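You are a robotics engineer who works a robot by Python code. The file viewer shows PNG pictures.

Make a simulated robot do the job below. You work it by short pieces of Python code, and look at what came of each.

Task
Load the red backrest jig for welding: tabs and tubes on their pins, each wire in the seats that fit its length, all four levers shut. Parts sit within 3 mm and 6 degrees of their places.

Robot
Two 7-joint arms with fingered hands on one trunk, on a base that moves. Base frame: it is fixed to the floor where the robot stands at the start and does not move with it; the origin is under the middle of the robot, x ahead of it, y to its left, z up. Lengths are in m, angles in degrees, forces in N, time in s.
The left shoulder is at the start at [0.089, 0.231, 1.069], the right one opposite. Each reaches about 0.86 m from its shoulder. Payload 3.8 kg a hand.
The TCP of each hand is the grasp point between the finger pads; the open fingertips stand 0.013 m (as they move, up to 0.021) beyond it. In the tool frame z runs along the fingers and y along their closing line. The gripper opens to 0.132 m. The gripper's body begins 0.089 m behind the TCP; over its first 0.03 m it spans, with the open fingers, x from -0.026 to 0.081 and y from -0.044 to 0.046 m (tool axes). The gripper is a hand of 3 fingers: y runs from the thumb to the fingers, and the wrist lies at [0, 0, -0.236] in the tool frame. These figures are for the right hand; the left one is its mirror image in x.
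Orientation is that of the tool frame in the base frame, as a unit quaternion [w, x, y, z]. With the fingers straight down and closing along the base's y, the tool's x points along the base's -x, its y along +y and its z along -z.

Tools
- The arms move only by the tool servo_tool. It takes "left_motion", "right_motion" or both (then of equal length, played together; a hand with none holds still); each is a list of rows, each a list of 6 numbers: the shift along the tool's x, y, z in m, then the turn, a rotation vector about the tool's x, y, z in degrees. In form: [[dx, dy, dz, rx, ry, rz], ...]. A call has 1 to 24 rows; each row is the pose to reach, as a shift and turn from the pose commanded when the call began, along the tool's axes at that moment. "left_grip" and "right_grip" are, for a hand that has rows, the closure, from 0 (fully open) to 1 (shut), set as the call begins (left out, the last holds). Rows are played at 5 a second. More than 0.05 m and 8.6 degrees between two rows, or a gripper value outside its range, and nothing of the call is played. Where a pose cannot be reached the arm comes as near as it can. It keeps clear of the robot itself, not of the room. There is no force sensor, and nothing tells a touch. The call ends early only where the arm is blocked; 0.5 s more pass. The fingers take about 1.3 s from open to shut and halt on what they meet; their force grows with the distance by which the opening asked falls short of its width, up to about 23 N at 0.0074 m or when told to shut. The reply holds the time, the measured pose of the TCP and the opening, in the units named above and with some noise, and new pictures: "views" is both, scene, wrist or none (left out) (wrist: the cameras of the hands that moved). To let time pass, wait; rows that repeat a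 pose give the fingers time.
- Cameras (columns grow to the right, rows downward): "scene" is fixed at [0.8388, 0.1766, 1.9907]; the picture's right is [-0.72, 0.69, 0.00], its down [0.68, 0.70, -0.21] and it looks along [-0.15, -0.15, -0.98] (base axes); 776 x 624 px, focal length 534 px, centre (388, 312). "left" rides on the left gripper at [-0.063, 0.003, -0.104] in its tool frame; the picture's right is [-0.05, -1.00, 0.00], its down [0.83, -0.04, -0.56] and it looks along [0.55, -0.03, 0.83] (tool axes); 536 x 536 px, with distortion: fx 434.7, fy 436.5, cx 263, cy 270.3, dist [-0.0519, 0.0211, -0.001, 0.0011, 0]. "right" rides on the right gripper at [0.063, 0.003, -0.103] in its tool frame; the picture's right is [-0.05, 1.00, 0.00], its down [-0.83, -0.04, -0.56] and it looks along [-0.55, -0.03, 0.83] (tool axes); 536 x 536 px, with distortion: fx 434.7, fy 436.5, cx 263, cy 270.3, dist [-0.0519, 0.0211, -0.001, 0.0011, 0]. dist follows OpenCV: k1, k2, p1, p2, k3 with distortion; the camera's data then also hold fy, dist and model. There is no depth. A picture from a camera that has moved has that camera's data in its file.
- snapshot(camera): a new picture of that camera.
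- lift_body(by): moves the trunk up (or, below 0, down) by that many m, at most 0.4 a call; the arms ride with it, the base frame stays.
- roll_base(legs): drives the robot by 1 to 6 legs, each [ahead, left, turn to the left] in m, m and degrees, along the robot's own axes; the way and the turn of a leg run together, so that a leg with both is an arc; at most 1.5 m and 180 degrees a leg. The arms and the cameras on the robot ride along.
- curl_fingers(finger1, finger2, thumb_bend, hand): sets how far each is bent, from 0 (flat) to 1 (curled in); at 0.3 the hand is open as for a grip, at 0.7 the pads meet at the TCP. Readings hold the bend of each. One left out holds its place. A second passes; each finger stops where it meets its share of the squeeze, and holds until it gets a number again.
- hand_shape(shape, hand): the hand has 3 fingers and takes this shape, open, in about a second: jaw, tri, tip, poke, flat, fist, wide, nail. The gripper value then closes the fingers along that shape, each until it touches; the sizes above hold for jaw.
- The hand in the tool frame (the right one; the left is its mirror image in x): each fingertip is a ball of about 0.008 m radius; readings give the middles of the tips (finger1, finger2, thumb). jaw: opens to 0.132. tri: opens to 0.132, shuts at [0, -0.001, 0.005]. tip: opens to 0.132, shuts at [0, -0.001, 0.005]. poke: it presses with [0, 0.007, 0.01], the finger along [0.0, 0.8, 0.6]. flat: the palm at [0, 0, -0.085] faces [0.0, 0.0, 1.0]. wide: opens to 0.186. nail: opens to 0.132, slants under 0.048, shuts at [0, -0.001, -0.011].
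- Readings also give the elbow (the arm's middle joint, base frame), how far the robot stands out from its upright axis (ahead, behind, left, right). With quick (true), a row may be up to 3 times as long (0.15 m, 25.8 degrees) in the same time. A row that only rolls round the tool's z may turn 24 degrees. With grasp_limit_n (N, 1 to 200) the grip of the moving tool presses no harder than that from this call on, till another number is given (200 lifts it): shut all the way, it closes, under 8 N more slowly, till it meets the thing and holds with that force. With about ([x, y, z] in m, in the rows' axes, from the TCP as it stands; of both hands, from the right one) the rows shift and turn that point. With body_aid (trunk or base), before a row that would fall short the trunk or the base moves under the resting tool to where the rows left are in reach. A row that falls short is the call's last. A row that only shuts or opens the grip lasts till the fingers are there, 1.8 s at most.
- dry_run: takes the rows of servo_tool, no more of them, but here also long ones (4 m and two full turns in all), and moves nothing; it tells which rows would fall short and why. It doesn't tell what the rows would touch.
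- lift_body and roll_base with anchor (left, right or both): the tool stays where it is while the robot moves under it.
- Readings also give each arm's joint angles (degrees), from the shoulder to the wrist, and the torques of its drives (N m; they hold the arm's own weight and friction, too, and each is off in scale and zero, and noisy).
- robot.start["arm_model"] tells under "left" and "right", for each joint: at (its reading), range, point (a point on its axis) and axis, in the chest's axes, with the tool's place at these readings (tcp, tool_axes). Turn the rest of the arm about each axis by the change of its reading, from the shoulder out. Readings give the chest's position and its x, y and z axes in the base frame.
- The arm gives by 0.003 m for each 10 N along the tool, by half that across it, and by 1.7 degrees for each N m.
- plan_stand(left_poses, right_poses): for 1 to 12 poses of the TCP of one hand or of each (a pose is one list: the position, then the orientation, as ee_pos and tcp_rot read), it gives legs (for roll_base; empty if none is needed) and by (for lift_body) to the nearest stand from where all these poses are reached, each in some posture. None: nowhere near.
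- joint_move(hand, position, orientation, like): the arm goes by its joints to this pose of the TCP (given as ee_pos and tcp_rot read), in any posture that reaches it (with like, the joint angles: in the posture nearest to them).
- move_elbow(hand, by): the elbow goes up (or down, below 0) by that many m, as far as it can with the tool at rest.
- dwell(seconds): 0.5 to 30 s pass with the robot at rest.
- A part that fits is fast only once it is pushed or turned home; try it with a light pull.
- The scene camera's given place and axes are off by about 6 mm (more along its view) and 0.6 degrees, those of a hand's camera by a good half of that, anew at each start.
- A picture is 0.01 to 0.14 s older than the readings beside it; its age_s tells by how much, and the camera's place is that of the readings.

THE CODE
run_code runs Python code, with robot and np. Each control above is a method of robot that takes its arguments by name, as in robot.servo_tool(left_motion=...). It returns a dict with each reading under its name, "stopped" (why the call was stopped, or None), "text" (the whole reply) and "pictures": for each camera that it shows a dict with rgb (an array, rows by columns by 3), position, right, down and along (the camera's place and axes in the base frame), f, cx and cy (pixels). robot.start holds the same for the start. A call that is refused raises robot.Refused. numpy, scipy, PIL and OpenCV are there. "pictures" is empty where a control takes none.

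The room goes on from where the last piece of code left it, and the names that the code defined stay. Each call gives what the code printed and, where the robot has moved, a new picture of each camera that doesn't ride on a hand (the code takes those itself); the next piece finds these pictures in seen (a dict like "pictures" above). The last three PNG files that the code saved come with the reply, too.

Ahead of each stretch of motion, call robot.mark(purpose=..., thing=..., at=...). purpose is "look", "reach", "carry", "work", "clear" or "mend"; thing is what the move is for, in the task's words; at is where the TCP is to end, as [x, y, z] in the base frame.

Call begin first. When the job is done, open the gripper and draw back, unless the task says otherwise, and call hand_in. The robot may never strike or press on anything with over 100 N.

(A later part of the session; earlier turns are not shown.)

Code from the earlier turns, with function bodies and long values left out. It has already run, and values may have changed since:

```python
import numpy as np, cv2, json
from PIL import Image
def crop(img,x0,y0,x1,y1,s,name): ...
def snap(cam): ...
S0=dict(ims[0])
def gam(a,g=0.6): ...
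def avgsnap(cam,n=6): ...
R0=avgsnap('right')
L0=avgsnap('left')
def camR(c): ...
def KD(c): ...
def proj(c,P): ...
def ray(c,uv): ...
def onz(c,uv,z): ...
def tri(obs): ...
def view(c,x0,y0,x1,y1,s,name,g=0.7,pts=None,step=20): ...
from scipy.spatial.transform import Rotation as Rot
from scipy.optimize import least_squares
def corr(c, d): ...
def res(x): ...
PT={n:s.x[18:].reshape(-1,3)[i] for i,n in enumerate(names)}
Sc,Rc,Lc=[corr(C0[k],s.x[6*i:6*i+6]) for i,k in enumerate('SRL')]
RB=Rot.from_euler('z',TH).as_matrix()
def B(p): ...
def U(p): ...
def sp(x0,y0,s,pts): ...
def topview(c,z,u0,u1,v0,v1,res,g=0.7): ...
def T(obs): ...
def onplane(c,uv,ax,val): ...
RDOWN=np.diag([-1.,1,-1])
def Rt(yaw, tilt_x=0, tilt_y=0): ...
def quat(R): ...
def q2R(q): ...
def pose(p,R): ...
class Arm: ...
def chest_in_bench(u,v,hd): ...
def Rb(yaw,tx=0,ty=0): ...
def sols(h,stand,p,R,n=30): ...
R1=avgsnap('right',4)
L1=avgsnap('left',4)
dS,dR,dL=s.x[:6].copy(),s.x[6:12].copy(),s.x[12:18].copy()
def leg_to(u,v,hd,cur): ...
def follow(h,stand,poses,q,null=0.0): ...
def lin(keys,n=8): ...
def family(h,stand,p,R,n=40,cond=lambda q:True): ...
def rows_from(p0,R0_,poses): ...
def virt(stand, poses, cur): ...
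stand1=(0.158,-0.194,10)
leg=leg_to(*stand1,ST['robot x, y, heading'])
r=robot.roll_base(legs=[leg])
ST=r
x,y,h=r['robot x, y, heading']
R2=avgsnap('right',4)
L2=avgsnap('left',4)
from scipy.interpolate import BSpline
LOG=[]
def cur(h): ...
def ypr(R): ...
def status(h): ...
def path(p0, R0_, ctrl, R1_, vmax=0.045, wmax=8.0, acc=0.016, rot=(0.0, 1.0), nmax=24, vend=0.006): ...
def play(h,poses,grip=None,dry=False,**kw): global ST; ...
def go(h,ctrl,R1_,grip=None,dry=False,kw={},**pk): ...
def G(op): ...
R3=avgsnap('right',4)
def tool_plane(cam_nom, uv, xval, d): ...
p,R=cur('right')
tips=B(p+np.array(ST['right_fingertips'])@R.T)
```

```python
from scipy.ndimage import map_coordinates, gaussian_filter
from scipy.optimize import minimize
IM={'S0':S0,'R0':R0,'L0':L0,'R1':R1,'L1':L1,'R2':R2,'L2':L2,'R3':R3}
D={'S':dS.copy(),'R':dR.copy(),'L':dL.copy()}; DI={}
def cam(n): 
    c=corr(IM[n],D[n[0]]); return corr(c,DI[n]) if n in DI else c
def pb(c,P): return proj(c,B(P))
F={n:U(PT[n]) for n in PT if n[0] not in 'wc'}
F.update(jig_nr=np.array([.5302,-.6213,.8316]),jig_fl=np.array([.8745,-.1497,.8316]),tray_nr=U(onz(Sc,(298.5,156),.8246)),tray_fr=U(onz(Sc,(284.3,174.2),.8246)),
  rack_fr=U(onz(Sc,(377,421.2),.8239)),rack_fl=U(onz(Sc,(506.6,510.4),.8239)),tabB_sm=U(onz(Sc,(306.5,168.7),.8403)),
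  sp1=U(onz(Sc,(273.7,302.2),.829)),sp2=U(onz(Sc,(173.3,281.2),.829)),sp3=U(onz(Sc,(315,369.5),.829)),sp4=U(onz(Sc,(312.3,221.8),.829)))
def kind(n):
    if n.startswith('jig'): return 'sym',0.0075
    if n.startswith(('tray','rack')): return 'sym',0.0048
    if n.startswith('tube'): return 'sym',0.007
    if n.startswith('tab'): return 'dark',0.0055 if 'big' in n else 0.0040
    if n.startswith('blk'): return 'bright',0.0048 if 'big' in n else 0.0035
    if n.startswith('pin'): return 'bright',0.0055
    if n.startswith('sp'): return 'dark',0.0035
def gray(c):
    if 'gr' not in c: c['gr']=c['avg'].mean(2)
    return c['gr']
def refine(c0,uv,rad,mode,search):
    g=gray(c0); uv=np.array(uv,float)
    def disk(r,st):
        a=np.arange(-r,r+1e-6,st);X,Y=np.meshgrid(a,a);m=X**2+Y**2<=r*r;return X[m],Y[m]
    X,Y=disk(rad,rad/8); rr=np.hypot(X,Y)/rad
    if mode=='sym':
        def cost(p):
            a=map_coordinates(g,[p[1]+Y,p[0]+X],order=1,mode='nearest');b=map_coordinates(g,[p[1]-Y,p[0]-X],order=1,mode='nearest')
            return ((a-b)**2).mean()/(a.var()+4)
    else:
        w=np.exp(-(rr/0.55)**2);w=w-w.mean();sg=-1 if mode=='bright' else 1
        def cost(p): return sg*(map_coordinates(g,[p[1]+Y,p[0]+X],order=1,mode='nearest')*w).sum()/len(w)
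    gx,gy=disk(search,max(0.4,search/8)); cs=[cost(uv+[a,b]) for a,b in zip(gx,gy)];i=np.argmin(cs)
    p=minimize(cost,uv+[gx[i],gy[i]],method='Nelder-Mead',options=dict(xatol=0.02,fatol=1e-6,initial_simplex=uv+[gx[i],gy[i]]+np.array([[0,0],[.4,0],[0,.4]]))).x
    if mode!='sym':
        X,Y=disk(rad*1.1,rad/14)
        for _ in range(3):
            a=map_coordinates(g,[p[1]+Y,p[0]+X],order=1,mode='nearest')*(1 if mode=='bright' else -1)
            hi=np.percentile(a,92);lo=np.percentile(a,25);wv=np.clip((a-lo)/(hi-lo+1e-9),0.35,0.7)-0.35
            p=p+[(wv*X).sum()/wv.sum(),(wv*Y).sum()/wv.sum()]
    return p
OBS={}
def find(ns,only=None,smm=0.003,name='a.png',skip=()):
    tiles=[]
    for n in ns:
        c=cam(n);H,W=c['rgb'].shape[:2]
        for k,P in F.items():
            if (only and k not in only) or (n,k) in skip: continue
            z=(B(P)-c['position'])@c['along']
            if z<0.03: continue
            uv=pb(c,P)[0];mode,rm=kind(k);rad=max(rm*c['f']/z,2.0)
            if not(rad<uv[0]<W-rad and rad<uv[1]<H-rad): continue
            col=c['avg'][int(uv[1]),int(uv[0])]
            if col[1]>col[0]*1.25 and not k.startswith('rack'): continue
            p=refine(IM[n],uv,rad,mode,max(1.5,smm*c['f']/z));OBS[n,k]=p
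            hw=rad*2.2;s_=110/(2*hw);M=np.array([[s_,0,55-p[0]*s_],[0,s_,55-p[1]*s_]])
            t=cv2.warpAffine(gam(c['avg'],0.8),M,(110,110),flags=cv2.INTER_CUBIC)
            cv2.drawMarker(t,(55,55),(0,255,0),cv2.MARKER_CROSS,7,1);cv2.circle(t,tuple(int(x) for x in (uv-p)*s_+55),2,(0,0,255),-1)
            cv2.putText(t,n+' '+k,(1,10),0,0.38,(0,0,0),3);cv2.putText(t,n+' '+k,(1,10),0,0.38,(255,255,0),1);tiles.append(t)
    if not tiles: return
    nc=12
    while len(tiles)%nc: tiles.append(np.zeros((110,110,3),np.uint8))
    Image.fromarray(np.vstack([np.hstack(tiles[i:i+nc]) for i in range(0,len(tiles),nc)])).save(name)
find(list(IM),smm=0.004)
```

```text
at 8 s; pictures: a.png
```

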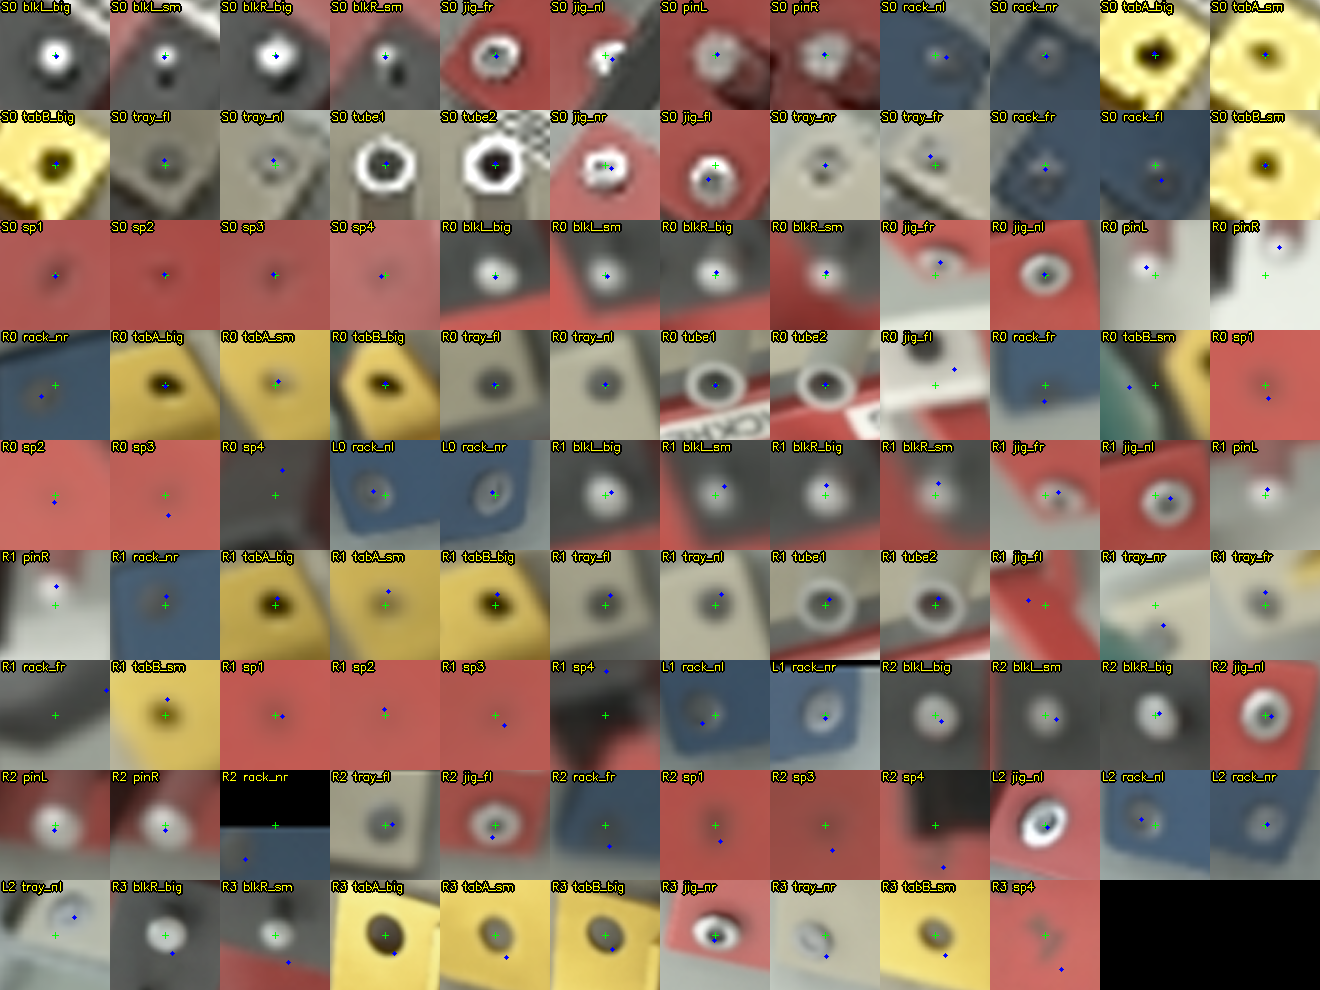

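```python
for k in [('S0','jig_nl'),('R0','jig_fl'),('R0','rack_fr'),('R0','tabB_sm'),('R0','sp4'),('R1','jig_fr'),('R1','jig_fl'),('R1','tray_nr'),('R1','rack_fr'),('R1','sp4'),('R1','pinR'),('R1','sp3'),('R2','rack_nr'),('R2','sp4'),('R2','rack_fr'),('L2','tray_nl'),('L1','rack_nl'),('L2','rack_nl'),('R0','sp1'),('R0','sp2'),('R0','sp3')]: OBS.pop(k,None)
for k,v in {('S0','rack_nl'):(597,354.2),('S0','rack_fl'):(506.6,510.4),('S0','jig_fl'):(324.4,399.7),('R0','pinR'):(199.25,505),('R0','pinL'):(247,497.5),('R0','rack_nr'):(459.1,180.6),('L0','rack_nl'):(108.7,85.3),('R3','tray_nr'):(63.4,212.4)}.items(): OBS[k]=np.array(v)
TIPS=[]
def add_tips(n,h,edges,stt=None):
    stt=stt or ST
    p,R=U(stt[h+'_ee_pos']),RB.T@q2R(stt[h+'_tcp_rot'])
    for i,e in edges.items(): TIPS.append((n,B(p+R@np.array(stt[h+'_fingertips'][i])),np.array(e)))
add_tips('R3','right',{0:sp(100,150,3,[(709,140),(716,108),(735,75),(760,55),(716,175),(735,203)]),1:sp(100,150,3,[(702,350),(710,318),(730,293),(708,380),(725,407)]),2:sp(100,150,3,[(277,280),(271,245),(255,217),(230,199),(273,312)])})
SAME=[('tube1','tube2'),('tabA_big','tabB_big'),('tabA_big','tabA_sm'),('tabB_big','tabB_sm'),('blkL_big','blkR_big'),('blkL_sm','blkR_sm'),('jig_nl','jig_fr'),('jig_nl','jig_fl'),('jig_nl','jig_nr'),('pinR','pinL'),('rack_nr','rack_nl'),('rack_nr','rack_fl'),('rack_nr','rack_fr'),('tray_nl','tray_fl'),('tray_nl','tray_fr'),('tray_nl','tray_nr'),('sp1','sp2'),('sp1','sp3'),('sp1','sp4')]
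def fastproj(pos,R,c,P):
    Q=(P-pos)@R.T;x=Q[:,0]/Q[:,2];y=Q[:,1]/Q[:,2]
    if 'dist' in c:
        k1,k2,p1,p2,k3=c['dist'];r2=x*x+y*y;f=1+k1*r2+k2*r2*r2
        x,y=x*f+2*p1*x*y+p2*(r2+2*x*x),y*f+p1*(r2+2*y*y)+2*p2*x*y
    return np.c_[c['f']*x+c['cx'],c.get('fy',c['f'])*y+c['cy']]
def BA(verbose=True,tipw=0.0006):
    global F
    ims=[n for n in IM if any(k[0]==n for k in OBS)];hi=[n for n in ims if n[0]!='S'];fs=list(F)
    by={n:([fs.index(k[1]) for k in OBS if k[0]==n],np.array([OBS[k] for k in OBS if k[0]==n])) for n in ims}
    Rn={n:camR(IM[n]) for n in ims};X0=np.array([F[k] for k in fs])
    tipn=[(n,P,np.c_[cv2.undistortPoints(e.reshape(-1,1,2),*KD(IM[n])).reshape(-1,2),np.ones(len(e))]) for n,P,e in TIPS]
    def unpack(x): return x[:18].reshape(3,6),x[18:18+6*len(hi)].reshape(-1,6),x[18+6*len(hi):-1].reshape(-1,3),x[-1]
    def res(x,det=False):
        d,di,X,rad=unpack(x);r=[];XB=X@RB.T;C={};dd={}
        for n in ims:
            e=d['SRL'.index(n[0])]+(di[hi.index(n)] if n in hi else 0)
            pos=IM[n]['position']+Rn[n].T@e[:3];R=cv2.Rodrigues(e[3:])[0].T@Rn[n];C[n]=pos,R
            idx,uv=by[n];er=fastproj(pos,R,IM[n],XB[idx])-uv;dd[n]=er
            z=(XB[idx]-pos)@R[2]
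            er=er/np.hypot(0.25 if n[0]=='S' else 0.35,0.00015*IM[n]['f']/z)[:,None];er=er.ravel()
            r.append(np.sign(er)*np.sqrt(2*4*(np.sqrt(1+er*er/4)-1)))
        tr=[]
        for n,P,dn in tipn:
            pos,R=C[n];w=dn@R;w/=np.linalg.norm(w,axis=1,keepdims=True);tr.append(np.linalg.norm(np.cross(w,P-pos),axis=1)-rad)
        if det: return dd,tr
        r+=[t/tipw/np.sqrt(len(t)/2) for t in tr]
        r+=[d[0]/np.array([.005,.005,.01,.008,.008,.008]),(d[1:]/np.array([.003,.003,.005,.005,.005,.005])).ravel(),(di/np.array([.0003]*3+[.0012]*3)).ravel(),[(rad-0.008)/0.0005]]
        r.append([(X[fs.index(a),2]-X[fs.index(b),2])/0.0002 for a,b in SAME]);r.append(((X-X0)/0.05).ravel())
        return np.concatenate(r)
    x0=np.r_[D['S'],D['R'],D['L'],np.concatenate([DI.get(n,np.zeros(6)) for n in hi]),X0.ravel(),0.008]
    s=least_squares(res,x0,x_scale=0.001,max_nfev=25)
    d,di,X,rad=unpack(s.x)
    for i,k in enumerate('SRL'): D[k]=d[i].copy()
    for i,n in enumerate(hi): DI[n]=di[i].copy()
    F={k:X[i].copy() for i,k in enumerate(fs)}
    sd=np.sqrt(np.diag(np.linalg.inv(s.jac.T@s.jac)));sD,_,sX,_=unpack(sd)
    dd,tr=res(s.x,True)
    print('cost',round(s.cost,1),'n',len(OBS),'rad',round(rad,4),'tips',[np.round(t.mean()*1000,1) for t in tr])
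    print((d*1000).round(1));print((sD*1000).round(1))
    for n in ims:
        bad=[(fs[i],e.round(1).tolist()) for i,e in zip(by[n][0],dd[n]) if np.abs(e).max()>1.2]
        print(n,'rms',np.sqrt((dd[n]**2).mean()).round(2),(DI[n]*1000).round(1) if n in hi else '',bad)
    if verbose:
        for i,k in enumerate(fs): print(k,F[k],(sX[i]*1000).round(1))
BA()
```

```text
cost 47.9 n 85 rad 0.0084 tips [np.float64(0.0), np.float64(0.2), np.float64(0.1)]
[[ 4.3 -1.2 10.5 -0.5  6.9 -3.1]
 [-0.1  1.6  5.5  2.2  1.5  5.7]
 [-1.4  0.5 -4.2 -2.2  0.5 -1.9]]
[[3.2 3.1 2.3 2.6 2.6 1.7]
 [0.5 0.6 1.4 1.6 1.7 1.7]
 [1.9 1.9 1.8 3.5 3.2 2.9]]
S0 rms 0.15  []
R0 rms 0.24 [-0.2  0.2  0.2  0.6  0.1 -0.8] []
L0 rms 0.07 [-0.  -0.1 -0.   0.5 -0.  -0.4] []
R1 rms 0.55 [ 0.1 -0.3 -0.1  1.7  0.1  0.5] [('jig_nl', [2.6, 1.5])]
L1 rms 0.07 [ 0.   0.1  0.  -0.5  0.   0.2] []
R2 rms 0.18 [ 0.   0.2 -0.1 -2.   0.1  0.5] []
L2 rms 0.04 [ 0.   0.  -0.  -0.1  0.   0.1] []
R3 rms 0.11 [ 0.1 -0.1 -0.  -0.1 -0.3  0.2] []
blkL_big [ 0.5548 -0.2785  0.8708] [0.5 0.6 1.6]
blkL_sm [ 0.5548 -0.2965  0.8713] [0.5 0.6 1.6]
blkR_big [ 0.5554 -0.4693  0.8708] [0.4 0.7 1.6]
blkR_sm [ 0.5554 -0.4873  0.8713] [0.5 0.8 1.6]
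jig_fr [ 0.8734 -0.6176  0.8327] [1.  1.4 1.8]
jig_nl [ 0.5306 -0.1473  0.8326] [0.7 0.7 1.8]
pinL [ 0.8409 -0.3465  0.8748] [0.9 1.  1.9]
pinR [ 0.8413 -0.4183  0.8748] [0.9 1.  1.9]
rack_nl [0.4628 0.2898 0.8279] [1.3 1.4 1.7]
rack_nr [ 0.4635 -0.0285  0.8279] [0.8 0.7 1.7]
tabA_big [ 0.4696 -0.4145  0.8408] [0.4 0.6 1.5]
tabA_sm [ 0.4697 -0.4328  0.8409] [0.4 0.6 1.5]
tabB_big [ 0.4632 -0.4661  0.8408] [0.4 0.6 1.5]
tray_fl [ 0.4967 -0.2401  0.8256] [0.6 0.6 1.6]
tray_nl [ 0.4407 -0.2403  0.8256] [0.6 0.6 1.6]
tube1 [ 0.4767 -0.2724  0.8808] [0.6 0.6 1.6]
tube2 [ 0.4766 -0.3326  0.8808] [0.5 0.6 1.6]
jig_nr [ 0.5322 -0.6182  0.8326] [0.6 1.2 1.8]
jig_fl [ 0.8715 -0.146   0.8326] [1.1 1.  1.8]
tray_nr [ 0.4414 -0.5252  0.8256] [0.6 0.9 1.6]
tray_fr [ 0.4983 -0.5245  0.8256] [0.6 0.9 1.6]
rack_fr [ 0.8466 -0.0288  0.8279] [1.2 1.1 1.7]
rack_fl [0.8482 0.2921 0.8279] [1.6 1.5 1.7]
tabB_sm [ 0.4633 -0.4842  0.8408] [0.5 0.7 1.5]
sp1 [ 0.7602 -0.3628  0.8275] [0.8 0.9 1.9]
sp2 [ 0.8459 -0.5766  0.8275] [1.  1.3 1.9]
sp3 [ 0.8308 -0.2005  0.8275] [1.  1.  1.9]
sp4 [ 0.5586 -0.4008  0.8276] [0.5 0.7 1.9]
at 8 s; pictures: none, as the robot has not moved
```

```python
c=cam('R3')
def oz(c,uv,z): return U(onz(c,uv,z))
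for nm,pts,top in [('B',[(146,626),(126,912),(366,688),(292,954)],[(320,745),(345,742),(285,1033),(308,1038)]),('A',[(247,160),(218,508),(490,234),(404,562)],[(448,264),(474,260),(395,620),(424,626)])]:
    P=oz(c,sp(50,0,5,pts),0.8415);print(nm,P)
    print(onplane(c,sp(50,0,5,[top[0],top[2]]),0,P[2,0]), onplane(c,sp(50,0,5,top[:2]),1,P[2,1]), onplane(c,sp(50,0,5,top[2:]),1,P[1,1]))
print('hole sizes',oz(c,sp(50,0,5,[(302,275),(381,285),(297,452),(347,458)]),0.8413))
print('block foot',oz(c,sp(150,0,3.5,[(299,590),(432,628)]),0.8276))
ft=oz(c,sp(150,0,3.5,[(299,590),(432,628)]),0.8276)
tp=onplane(c,sp(150,0,3.5,[(288,662),(436,706)]),1,ft[:,1].mean());print(tp)
print(oz(c,sp(150,0,3.5,[(288,662),(436,706),(237,846),(377,882)]),tp[:,2].mean()))
print('pin dia',oz(c,sp(150,0,3.5,[(310,750),(358,750),(291,845),(319,845)]),0.8708))
print('copper seat top', oz(c,sp(150,0,3.5,[(362,36),(487,92),(446,232),(324,194)]),0.868))
```

```text
B [[ 0.4526 -0.4567  0.8415]
 [ 0.4528 -0.4926  0.8415]
 [ 0.4778 -0.4567  0.8415]
 [ 0.4731 -0.4923  0.8415]]
[[ 0.4778 -0.4574  0.8599]
 [ 0.4778 -0.4929  0.8601]] [[ 0.4782 -0.4567  0.8617]
 [ 0.4802 -0.4567  0.8589]] [[ 0.478  -0.4926  0.8606]
 [ 0.4806 -0.4926  0.8604]]
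A [[ 0.459  -0.4057  0.8415]
 [ 0.4594 -0.4413  0.8415]
 [ 0.4841 -0.4055  0.8415]
 [ 0.4801 -0.4413  0.8415]]
[[ 0.4841 -0.4062  0.8596]
 [ 0.4841 -0.4414  0.8608]] [[ 0.4849 -0.4055  0.8632]
 [ 0.4861 -0.4055  0.8575]] [[ 0.4842 -0.4413  0.8612]
 [ 0.487  -0.4413  0.8605]]
hole sizes [[ 0.4656 -0.415   0.8413]
 [ 0.4738 -0.4136  0.8413]
 [ 0.4671 -0.4329  0.8413]
 [ 0.4725 -0.432   0.8413]]
block foot [[ 0.5455 -0.4613  0.8276]
 [ 0.5707 -0.4613  0.8276]]
[[ 0.5453 -0.4613  0.8604]
 [ 0.5705 -0.4613  0.8614]]
[[ 0.5453 -0.4611  0.8609]
 [ 0.5706 -0.4615  0.8609]
 [ 0.5455 -0.4966  0.8609]
 [ 0.5709 -0.4966  0.8609]]
pin dia [[ 0.552  -0.4704  0.8708]
 [ 0.5593 -0.4682  0.8708]
 [ 0.5535 -0.4881  0.8708]
 [ 0.558  -0.4868  0.8708]]
copper seat top [[ 0.532  -0.3728  0.868 ]
 [ 0.5493 -0.3742  0.868 ]
 [ 0.5494 -0.3917  0.868 ]
 [ 0.5324 -0.392   0.868 ]]
at 8 s; pictures: none, as the robot has not moved
```

```python
def shot(h,n=3):
    k=h[0].upper(); i=1+max(int(x[1:]) for x in IM if x[0]==k); nm=k+str(i)
    IM[nm]=avgsnap(h,n)
    if h!='scene': IM[nm]['tcp']=cur(h); IM[nm]['st']={a:b for a,b in ST.items() if a!='pictures'}
    return nm
def tipsB(h):
    p,R=cur(h); return p+np.array(ST[h+'_fingertips'])@R.T
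g=np.array([0.4797,-0.4743,0.8600])
ctrl=[g+[0,0,0.075],g]
print(go('right',ctrl,Rb(-90),dry=True,rot=(0,0.7)))
go('right',ctrl,Rb(-90),grip=G(0.02),rot=(0,0.7),acc=0.012,vend=0.004)
print(tipsB('right'))
n=shot('right');view(cam(n),0,0,536,536,2,'a.png',step=40,pts=pb(cam(n),np.r_[list(F.values()),tipsB('right')]))
```

```text
7 rows
every row is in reach
right fingertips at the last pose, as now bent (base frame): [[0.597, -0.343, 0.855], [0.602, -0.366, 0.855], [0.544, -0.367, 0.856]]
right t 9.7 tcp [ 0.4812 -0.4754  0.8598] rpy [  0.16  -0.02 -90.  ] open 0.0195 elbow [ 0.377 -0.715  1.237] q [72.2, 99.6, -86.7, 142.1, 75.8, -63.0, 73.1] stopped None trunk 0.013
[[ 0.499  -0.4633  0.8558]
 [ 0.4994 -0.4869  0.8546]
 [ 0.4623 -0.4754  0.8555]]
Traceback (most recent call last):
  File "code26", line 14, in <module>
    n=shot('right');view(cam(n),0,0,536,536,2,'a.png',step=40,pts=pb(cam(n),np.r_[list(F.values()),tipsB('right')]))
                    ~~~~^^^^^^^^^^^^^^^^^^^^^^^^^^^^^^^^^^^^^^^^^^^^^^^^^^^^^^^^^^^^^^^^^^^^^^^^^^^^^^^^^^^^^^^^^^^^
  File "code3", line 46, in view
    cv2.drawMarker(o,(int(round((u-x0)*s)),int(round((v-y0)*s))),(0,255,0),cv2.MARKER_CROSS,9,1)
    ~~~~~~~~~~~~~~^^^^^^^^^^^^^^^^^^^^^^^^^^^^^^^^^^^^^^^^^^^^^^^^^^^^^^^^^^^^^^^^^^^^^^^^^^^^^^
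cv2.error: OpenCV(4.12.0) :-1: error: (-5:Bad argument) in function 'drawMarker'
> Overload resolution failed:
>  - Can't parse 'position'. Sequence item with index 1 has a wrong type
>  - Can't parse 'position'. Sequence item with index 1 has a wrong type
at 10 s; pictures: scene
```

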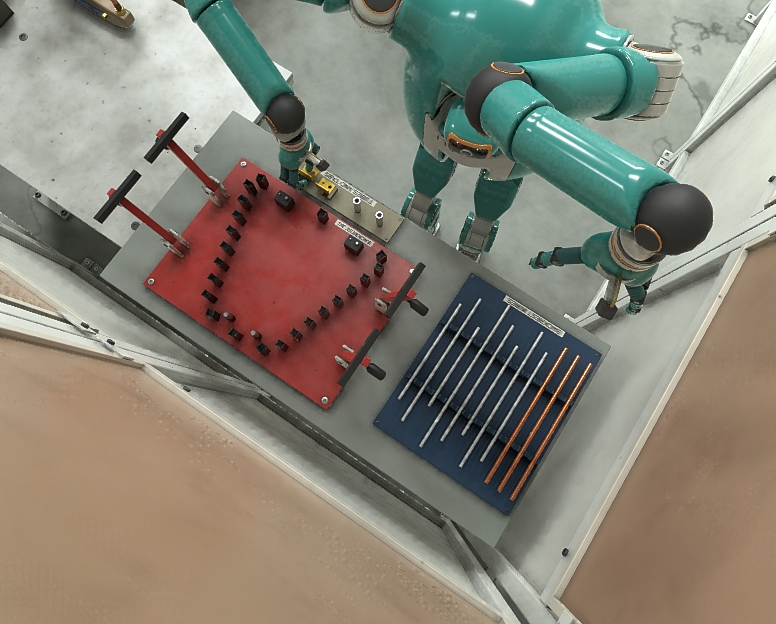

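```python
def vw(n,pts=None,box=(0,0,536,536),s=2,name='a.png',step=40,g=0.7):
    c=cam(n);uv=None
    if pts is not None:
        P=B(np.atleast_2d(pts));Q=(P-c['position'])@camR(c).T;ok=(Q[:,2]>0.02)&(np.hypot(Q[:,0],Q[:,1])<1.0*Q[:,2])
        uv=proj(c,P[ok]) if ok.any() else None
    return view(c,*box,s,name,g=g,pts=uv,step=step)
print(n);vw(n,np.r_[list(F.values()),tipsB('right')])
find([n],name='b.png',smm=0.002)
```

```text
R4
at 10 s; pictures: a.png, b.png
```

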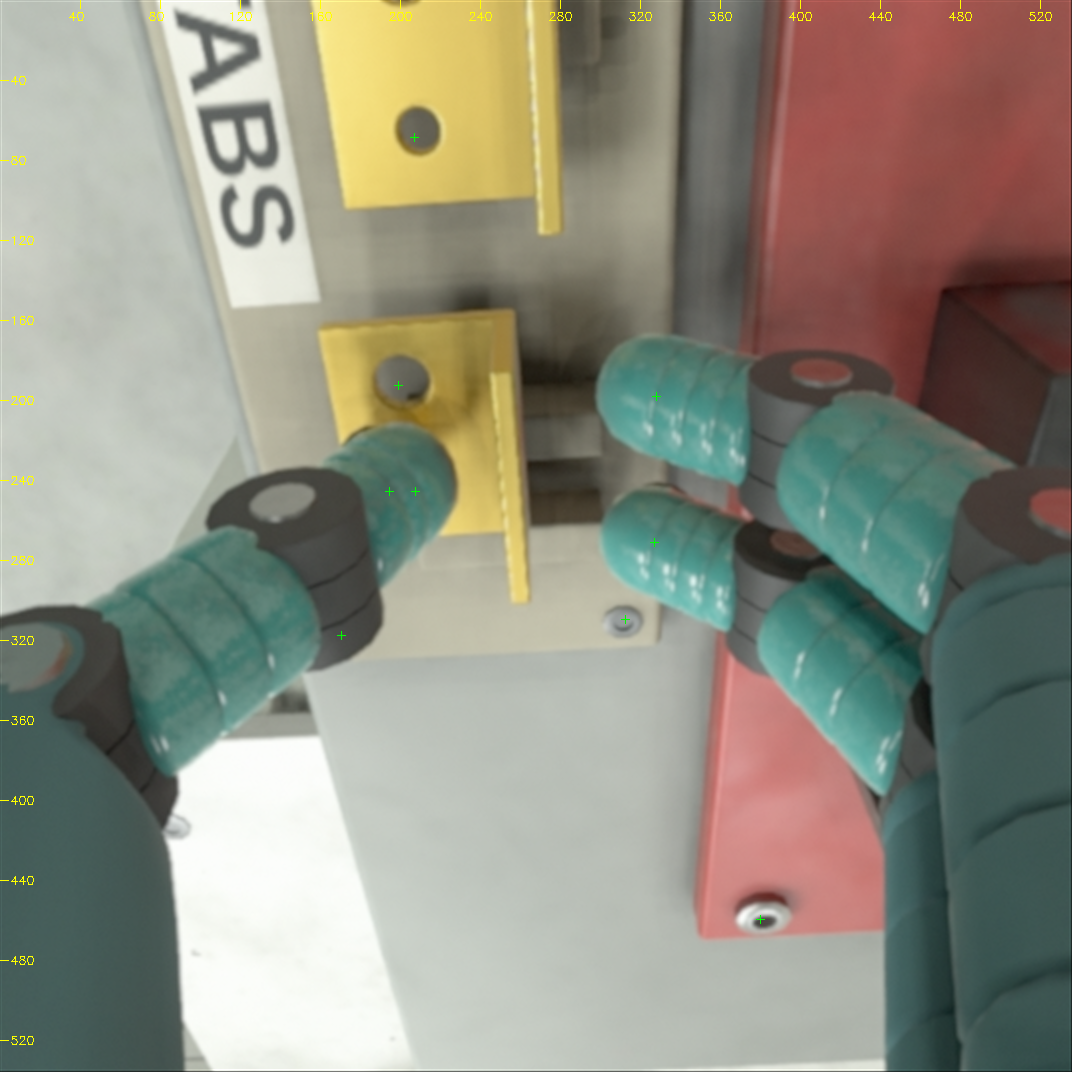

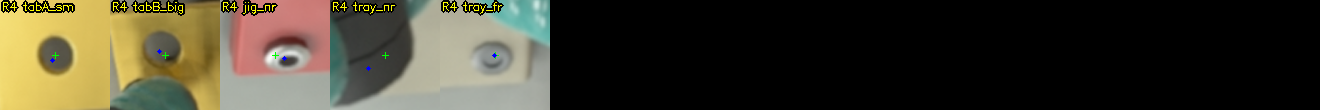

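```python
OBS.pop(('R4','tray_nr'));OBS.pop(('R1','jig_nl'))
OBS['R4','tabA_sm']=np.array([208.7,65.3]);OBS['R4','tabB_big']=np.array([201.,190.3]);OBS['R4','jig_nr']=np.array([381.5,458.5]);OBS['R4','tray_fr']=np.array([311.3,310.6])
add_tips('R4','right',{0:sp(0,0,2,[(597,392),(603,366),(622,344),(604,418),(622,438)]),1:sp(0,0,2,[(601,540),(608,514),(625,497),(607,562),(622,579)]),2:sp(0,0,2,[(457,487),(452,458),(435,434),(410,422),(450,515)])})
BA(False)
for k in ['tabA_big','tabA_sm','tabB_big','tabB_sm','blkR_big','blkR_sm','tube2']: print(k,F[k])
c=cam('R4')
P=oz(c,sp(0,0,2,[(320,326),(492,318),(514,315),(503,532),(345,208),(534,198)]),F['tabB_big'][2]+0.0004);print(P)
print(onplane(c,sp(0,0,2,[(491,374),(511,602)]),0,P[1,0]),onplane(c,sp(0,0,2,[(511,373),(529,601)]),0,P[1,0]+0.0028))
print(tipsB('right'))
```

```text
cost 37.5 n 88 rad 0.0084 tips [np.float64(0.2), np.float64(0.4), np.float64(-0.2), np.float64(-0.3), np.float64(-0.3), np.float64(0.6)]
[[ 2.6 -1.4 11.4 -0.2  8.2 -2.9]
 [-0.6  2.1  5.6  3.   1.7  6.1]
 [-1.   0.4 -4.3 -2.4  0.8 -2.5]]
[[3.1 3.1 2.  2.5 2.6 1.6]
 [0.4 0.5 1.2 1.5 1.6 1.6]
 [1.9 1.9 1.7 3.5 3.2 2.8]]
S0 rms 0.2  []
R0 rms 0.19 [-0.2  0.2  0.2  0.3  0.3 -0.7] []
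L0 rms 0.06 [-0.  -0.1 -0.   0.5  0.  -0.3] []
R1 rms 0.19 [ 0.1 -0.3 -0.   1.6  0.   0.2] []
L1 rms 0.07 [ 0.   0.1  0.  -0.5  0.1  0.3] []
R2 rms 0.19 [ 0.1  0.2 -0.1 -1.8  0.1  1.1] []
L2 rms 0.07 [-0.   0.  -0.  -0.1 -0.  -0.1] []
R3 rms 0.09 [ 0.2 -0.2 -0.1  0.5 -0.2  0. ] []
R4 rms 0.26 [-0.2  0.2  0.1 -0.4 -0.2 -0.2] []
tabA_big [ 0.4695 -0.4145  0.8413]
tabA_sm [ 0.4696 -0.4326  0.8414]
tabB_big [ 0.4631 -0.466   0.8412]
tabB_sm [ 0.4631 -0.4841  0.8413]
blkR_big [ 0.5552 -0.4692  0.8712]
blkR_sm [ 0.5552 -0.4871  0.8716]
tube2 [ 0.4765 -0.3327  0.8812]
[[ 0.4527 -0.4569  0.8416]
 [ 0.4771 -0.4573  0.8416]
 [ 0.4802 -0.457   0.8416]
 [ 0.476  -0.4929  0.8416]
 [ 0.459  -0.4412  0.8416]
 [ 0.4838 -0.4415  0.8416]]
[[ 0.4771 -0.4601  0.8547]
 [ 0.4771 -0.4981  0.8535]] [[ 0.4799 -0.4578  0.8603]
 [ 0.4799 -0.4978  0.8539]]
[[ 0.499  -0.4633  0.8558]
 [ 0.4994 -0.4869  0.8546]
 [ 0.4623 -0.4754  0.8555]]
at 10 s; pictures: none, as the robot has not moved
```

```python
def close(h,grip=1.0,n=1,**kw):
    global ST
    ST=robot.servo_tool(**{h+'_motion':[[0,0,0,0,0,0]]*n,h+'_grip':float(grip)},**kw);status(h);print(' tips',ST[h+'_fingertips']);return ST
p,R=cur('right')
play('right',[(p+[-0.0018,0.0002,0],R)])
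close('right')
n=shot('right');vw(n,tipsB('right'),box=(110,110,410,350),s=4,step=20);print(n)
```

```text
right t 10.1 tcp [ 0.4799 -0.4765  0.8599] rpy [  0.16  -0.02 -90.  ] open 0.0195 elbow [ 0.373 -0.713  1.24 ] q [72.0, 99.8, -86.7, 142.5, 75.5, -62.9, 73.4] stopped None trunk 0.013
right t 11.4 tcp [ 0.4794 -0.4761  0.8601] rpy [ -0.02  -0.16 -90.16] open 0.0 elbow [ 0.373 -0.713  1.24 ] q [72.0, 99.8, -86.7, 142.6, 75.5, -63.0, 73.5] stopped None trunk 0.013
 tips [[0.0125, 0.0082, 0.0051], [-0.0115, 0.0072, 0.0044], [0.0003, -0.0071, 0.0041]]
R5
at 11 s; pictures: scene, a.png
```

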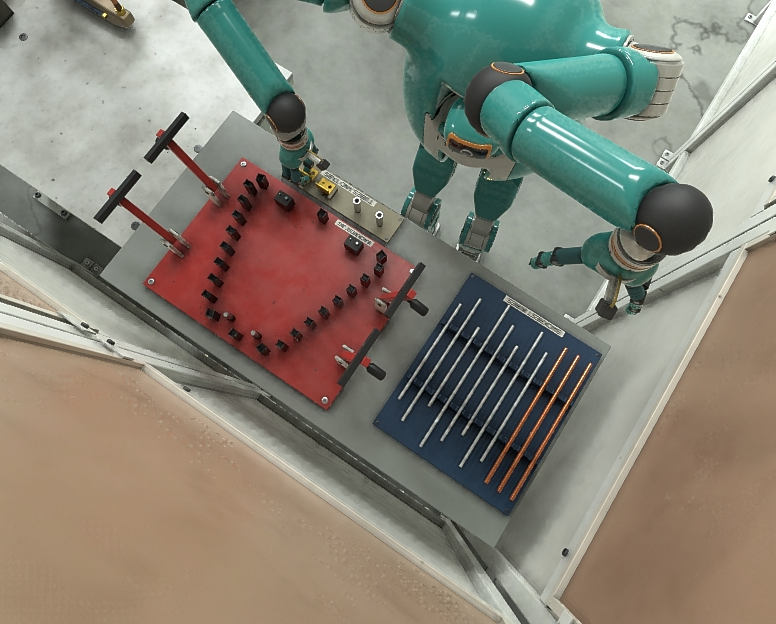

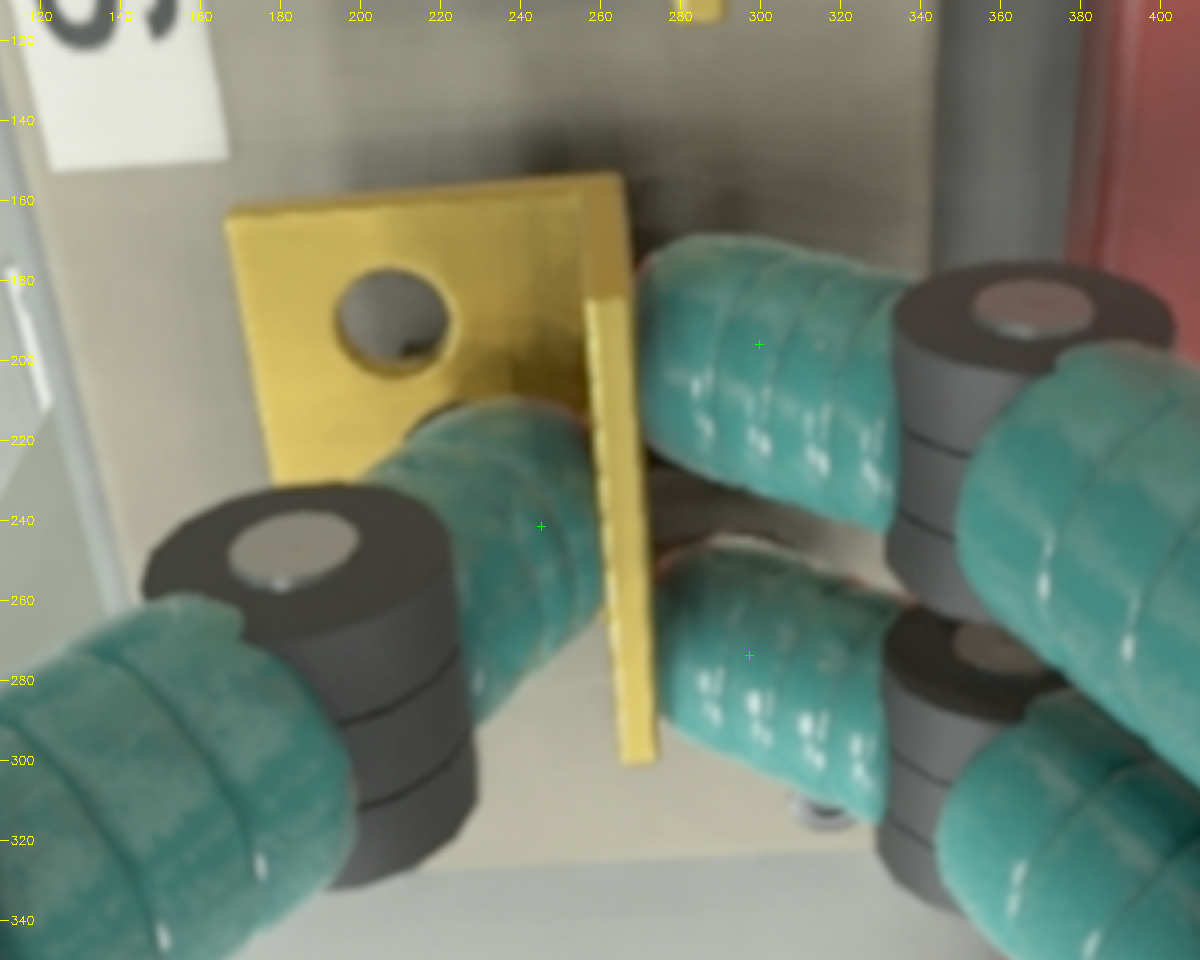

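```python
p,R=cur('right');pg=p.copy()
h=p+[0.0921,-0.0031,0.039]
robot.mark(purpose='carry',thing='tab',at=[float(x) for x in B(h-[0,0,0.0165])])
go('right',[p+[0,0,0.055],h+[0,0,0.018],h],R,vmax=0.025,acc=0.008,vend=0.004)
n=shot('right');vw(n,np.array(list(F.values())));print(n)
a=vw('R5',box=(150,130,330,320),s=3.5,name=None,step=20);b=vw(n,np.array(list(F.values())),box=(150,130,330,320),s=3.5,name=None,step=20)
Image.fromarray(np.hstack([a,b])).save('b.png')
```

```text
right t 13.7 tcp [ 0.5717 -0.4781  0.8991] rpy [  0.     0.   -90.16] open 0.0 elbow [ 0.402 -0.701  1.246] q [79.8, 94.1, -83.6, 125.0, 90.0, -69.1, 59.4] stopped None trunk 0.013
R6
at 14 s; pictures: scene, a.png, b.png
```

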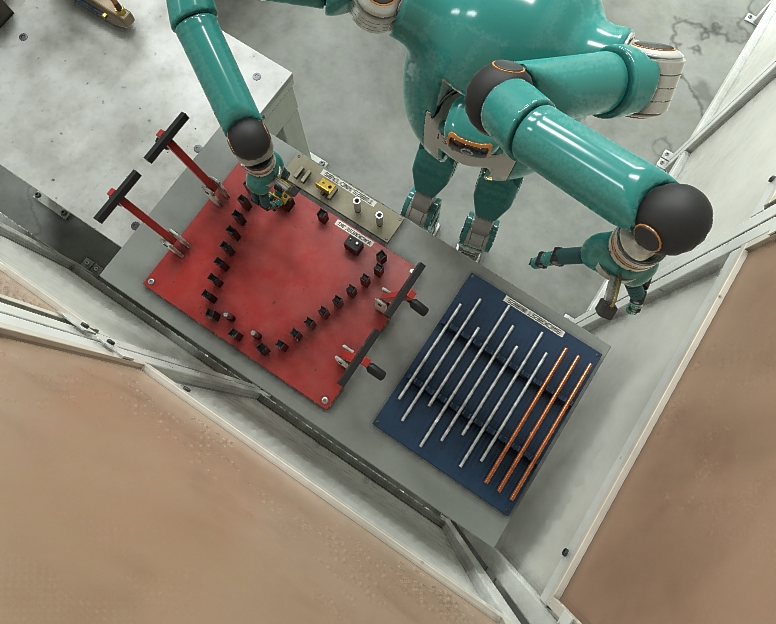

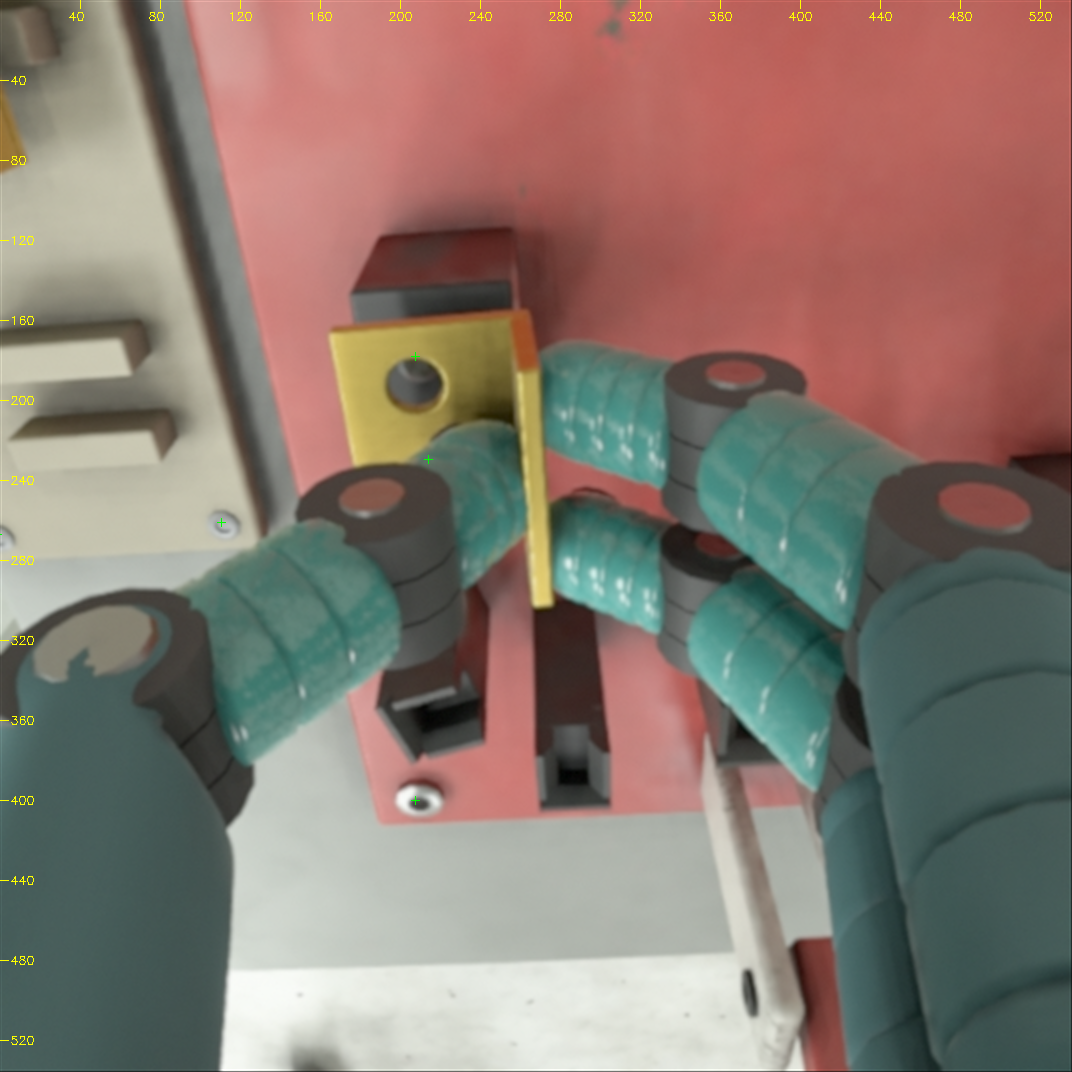

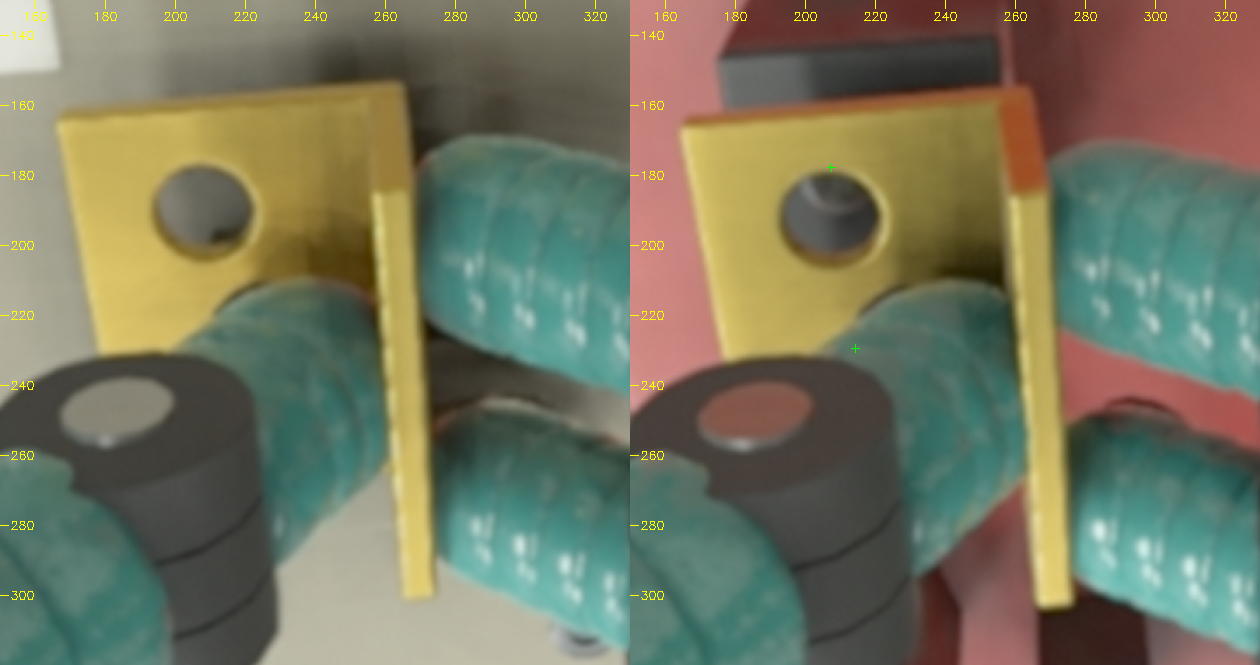

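```python
OBS['R6','jig_nr']=np.array([209.7,399.3]);OBS['R6','tray_fr']=np.array([111.8,262.2])
F['bR1']=np.array([0.5453,-0.4611,0.8612]);F['bR2']=np.array([0.5706,-0.4613,0.8612]);SAME.append(('bR1','bR2'))
a,b=sp(150,0,3.5,[(288,662),(436,706)]);OBS['R3','bR1']=np.array(a);OBS['R3','bR2']=np.array(b)
OBS['R6','bR1']=np.array([175.6,146.4]);OBS['R6','bR2']=np.array([255.6,140.3])
_k=kind
def kind(n): return _k(n) or ('sym',0.002)
BA(False)
for k in ['tabB_big','tabB_sm','blkR_big','blkR_sm','bR1','bR2']: print(k,F[k])
c=cam('R4');zt=F['tabB_big'][2]+0.0003
o=oz(c,(201,190.3),zt)
M=np.r_[oz(c,sp(0,0,2,[(320,326),(492,318)]),zt),onplane(c,sp(0,0,2,[(491,374),(511,373)]),2,zt+0.019),onplane(c,sp(0,0,2,[(511,602),(529,601)]),2,zt+0.019),[o]]-o
print(M)
TABM=np.array([[-.0104,.009,0],[.0144,.009,0],[.0144,.009,.019],[.0172,.009,.019],[.0144,-.027,.019],[.0172,-.027,.019],[0,0,0]])
def pnp(n,M,uv,p0,sp_=(0.002,0.002,0.0007),sr=(0.03,0.03,0.05)):
    c=cam(n)
    def f(x): return np.r_[((pb(c,M@Rot.from_rotvec(x[3:]).as_matrix().T+x[:3])-uv)/0.5).ravel(),(x[:3]-p0)/np.array(sp_),x[3:]/np.array(sr)]
    s_=least_squares(f,np.r_[p0,0,0,0],x_scale=0.001);print('res',(f(s_.x)[:-6]*0.5).round(1));print('pose',s_.x[:3],np.degrees(s_.x[3:]).round(2));return s_.x[:3],Rot.from_rotvec(s_.x[3:]).as_matrix()
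uv6=np.array([(164.9,166.6),(255.7,159.1),(258.3,186),(269.4,185.4),(266.6,303.4),(276.6,302.9),(207.7,192.3)])
for MM in (M,TABM):
    pp,RR=pnp('R6',MM,uv6,o+cur('right')[0]-pg)
    print('big',pp+RR@[0,0,-0.003]-F['blkR_big'],'small',pp+RR@[0,-0.018,-0.003]-F['blkR_sm'])
```

```text
cost 44.0 n 94 rad 0.0084 tips [np.float64(0.2), np.float64(0.4), np.float64(-0.3), np.float64(-0.3), np.float64(-0.3), np.float64(0.6)]
[[ 2.5 -1.3 10.9 -0.4  8.1 -2.6]
 [-0.6  2.   5.9  2.9  1.3  6.4]
 [-1.1  0.2 -4.1 -2.1  0.8 -2.7]]
[[3.1 3.1 2.  2.5 2.5 1.6]
 [0.4 0.4 1.2 1.4 1.6 1.6]
 [1.9 1.9 1.7 3.5 3.2 2.8]]
S0 rms 0.21  []
R0 rms 0.2 [-0.1  0.2  0.2  0.5  0.5 -0.7] []
L0 rms 0.06 [-0.  -0.1 -0.   0.5 -0.1 -0.3] []
R1 rms 0.19 [ 0.2 -0.3 -0.   1.7  0.1  0.1] []
L1 rms 0.08 [ 0.   0.1  0.  -0.6  0.1  0.3] []
R2 rms 0.18 [ 0.   0.2 -0.1 -1.8  0.1  1. ] []
L2 rms 0.06 [ 0.   0.  -0.  -0.1  0.1 -0.1] []
R3 rms 0.19 [ 0.2 -0.1 -0.   0.3  0.2 -0.1] []
R4 rms 0.22 [-0.2  0.3  0.2 -0.2 -0.  -0.6] []
R6 rms 0.41 [-0.1 -0.2 -0.2 -0.3 -0.8  0.7] []
tabB_big [ 0.4631 -0.4663  0.8407]
tabB_sm [ 0.4631 -0.4844  0.8407]
blkR_big [ 0.5552 -0.4696  0.8706]
blkR_sm [ 0.5553 -0.4875  0.8711]
bR1 [ 0.5448 -0.461   0.8625]
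bR2 [ 0.5703 -0.4609  0.8625]
[[-0.0105  0.009   0.    ]
 [ 0.0139  0.0085  0.    ]
 [ 0.0143  0.0082  0.019 ]
 [ 0.0167  0.0081  0.019 ]
 [ 0.0143 -0.0269  0.019 ]
 [ 0.0169 -0.0269  0.019 ]
 [ 0.      0.      0.    ]]
res [ 1.4 -1.1 -1.7  0.6  0.4  0.2 -0.6  0.1  0.6 -0.  -0.3 -0.4  0.3  0.4]
pose [ 0.5563 -0.4688  0.8832] [-1.23  3.08  0.11]
big [0.0009 0.0007 0.0095] small [0.0009 0.0006 0.0095]
res [ 1.3 -0.3 -0.7 -0.2 -0.3  0.2  0.2 -0.1  0.  -0.1 -0.3 -0.4 -0.1  0.8]
pose [ 0.5561 -0.4692  0.8826] [0.64 2.84 0.21]
big [0.0007 0.0005 0.009 ] small [0.0008 0.0004 0.0084]
at 14 s; pictures: none, as the robot has not moved
```

```python
p,R=cur('right');d=np.array([-0.0008,-0.0005,0])
play('right',[(p+d+[0,0,-z],R) for z in (0.002,0.006,0.010,0.014,0.0175)])
n=shot('right');vw(n,np.array(list(F.values())),box=(110,90,410,350),s=4,step=20);print(n,ST['right_fingertips'])
```

```text
right t 15.0 tcp [ 0.5711 -0.4791  0.8852] rpy [  0.23  -0.11 -90.  ] open 0.0 elbow [ 0.405 -0.704  1.236] q [78.0, 93.1, -84.3, 124.5, 88.0, -67.3, 59.9] stopped None trunk 0.013
R7 [[0.0122, 0.007, 0.0049], [-0.0116, 0.0071, 0.0048], [-0.0001, -0.0058, 0.0026]]
at 15 s; pictures: scene, a.png
```

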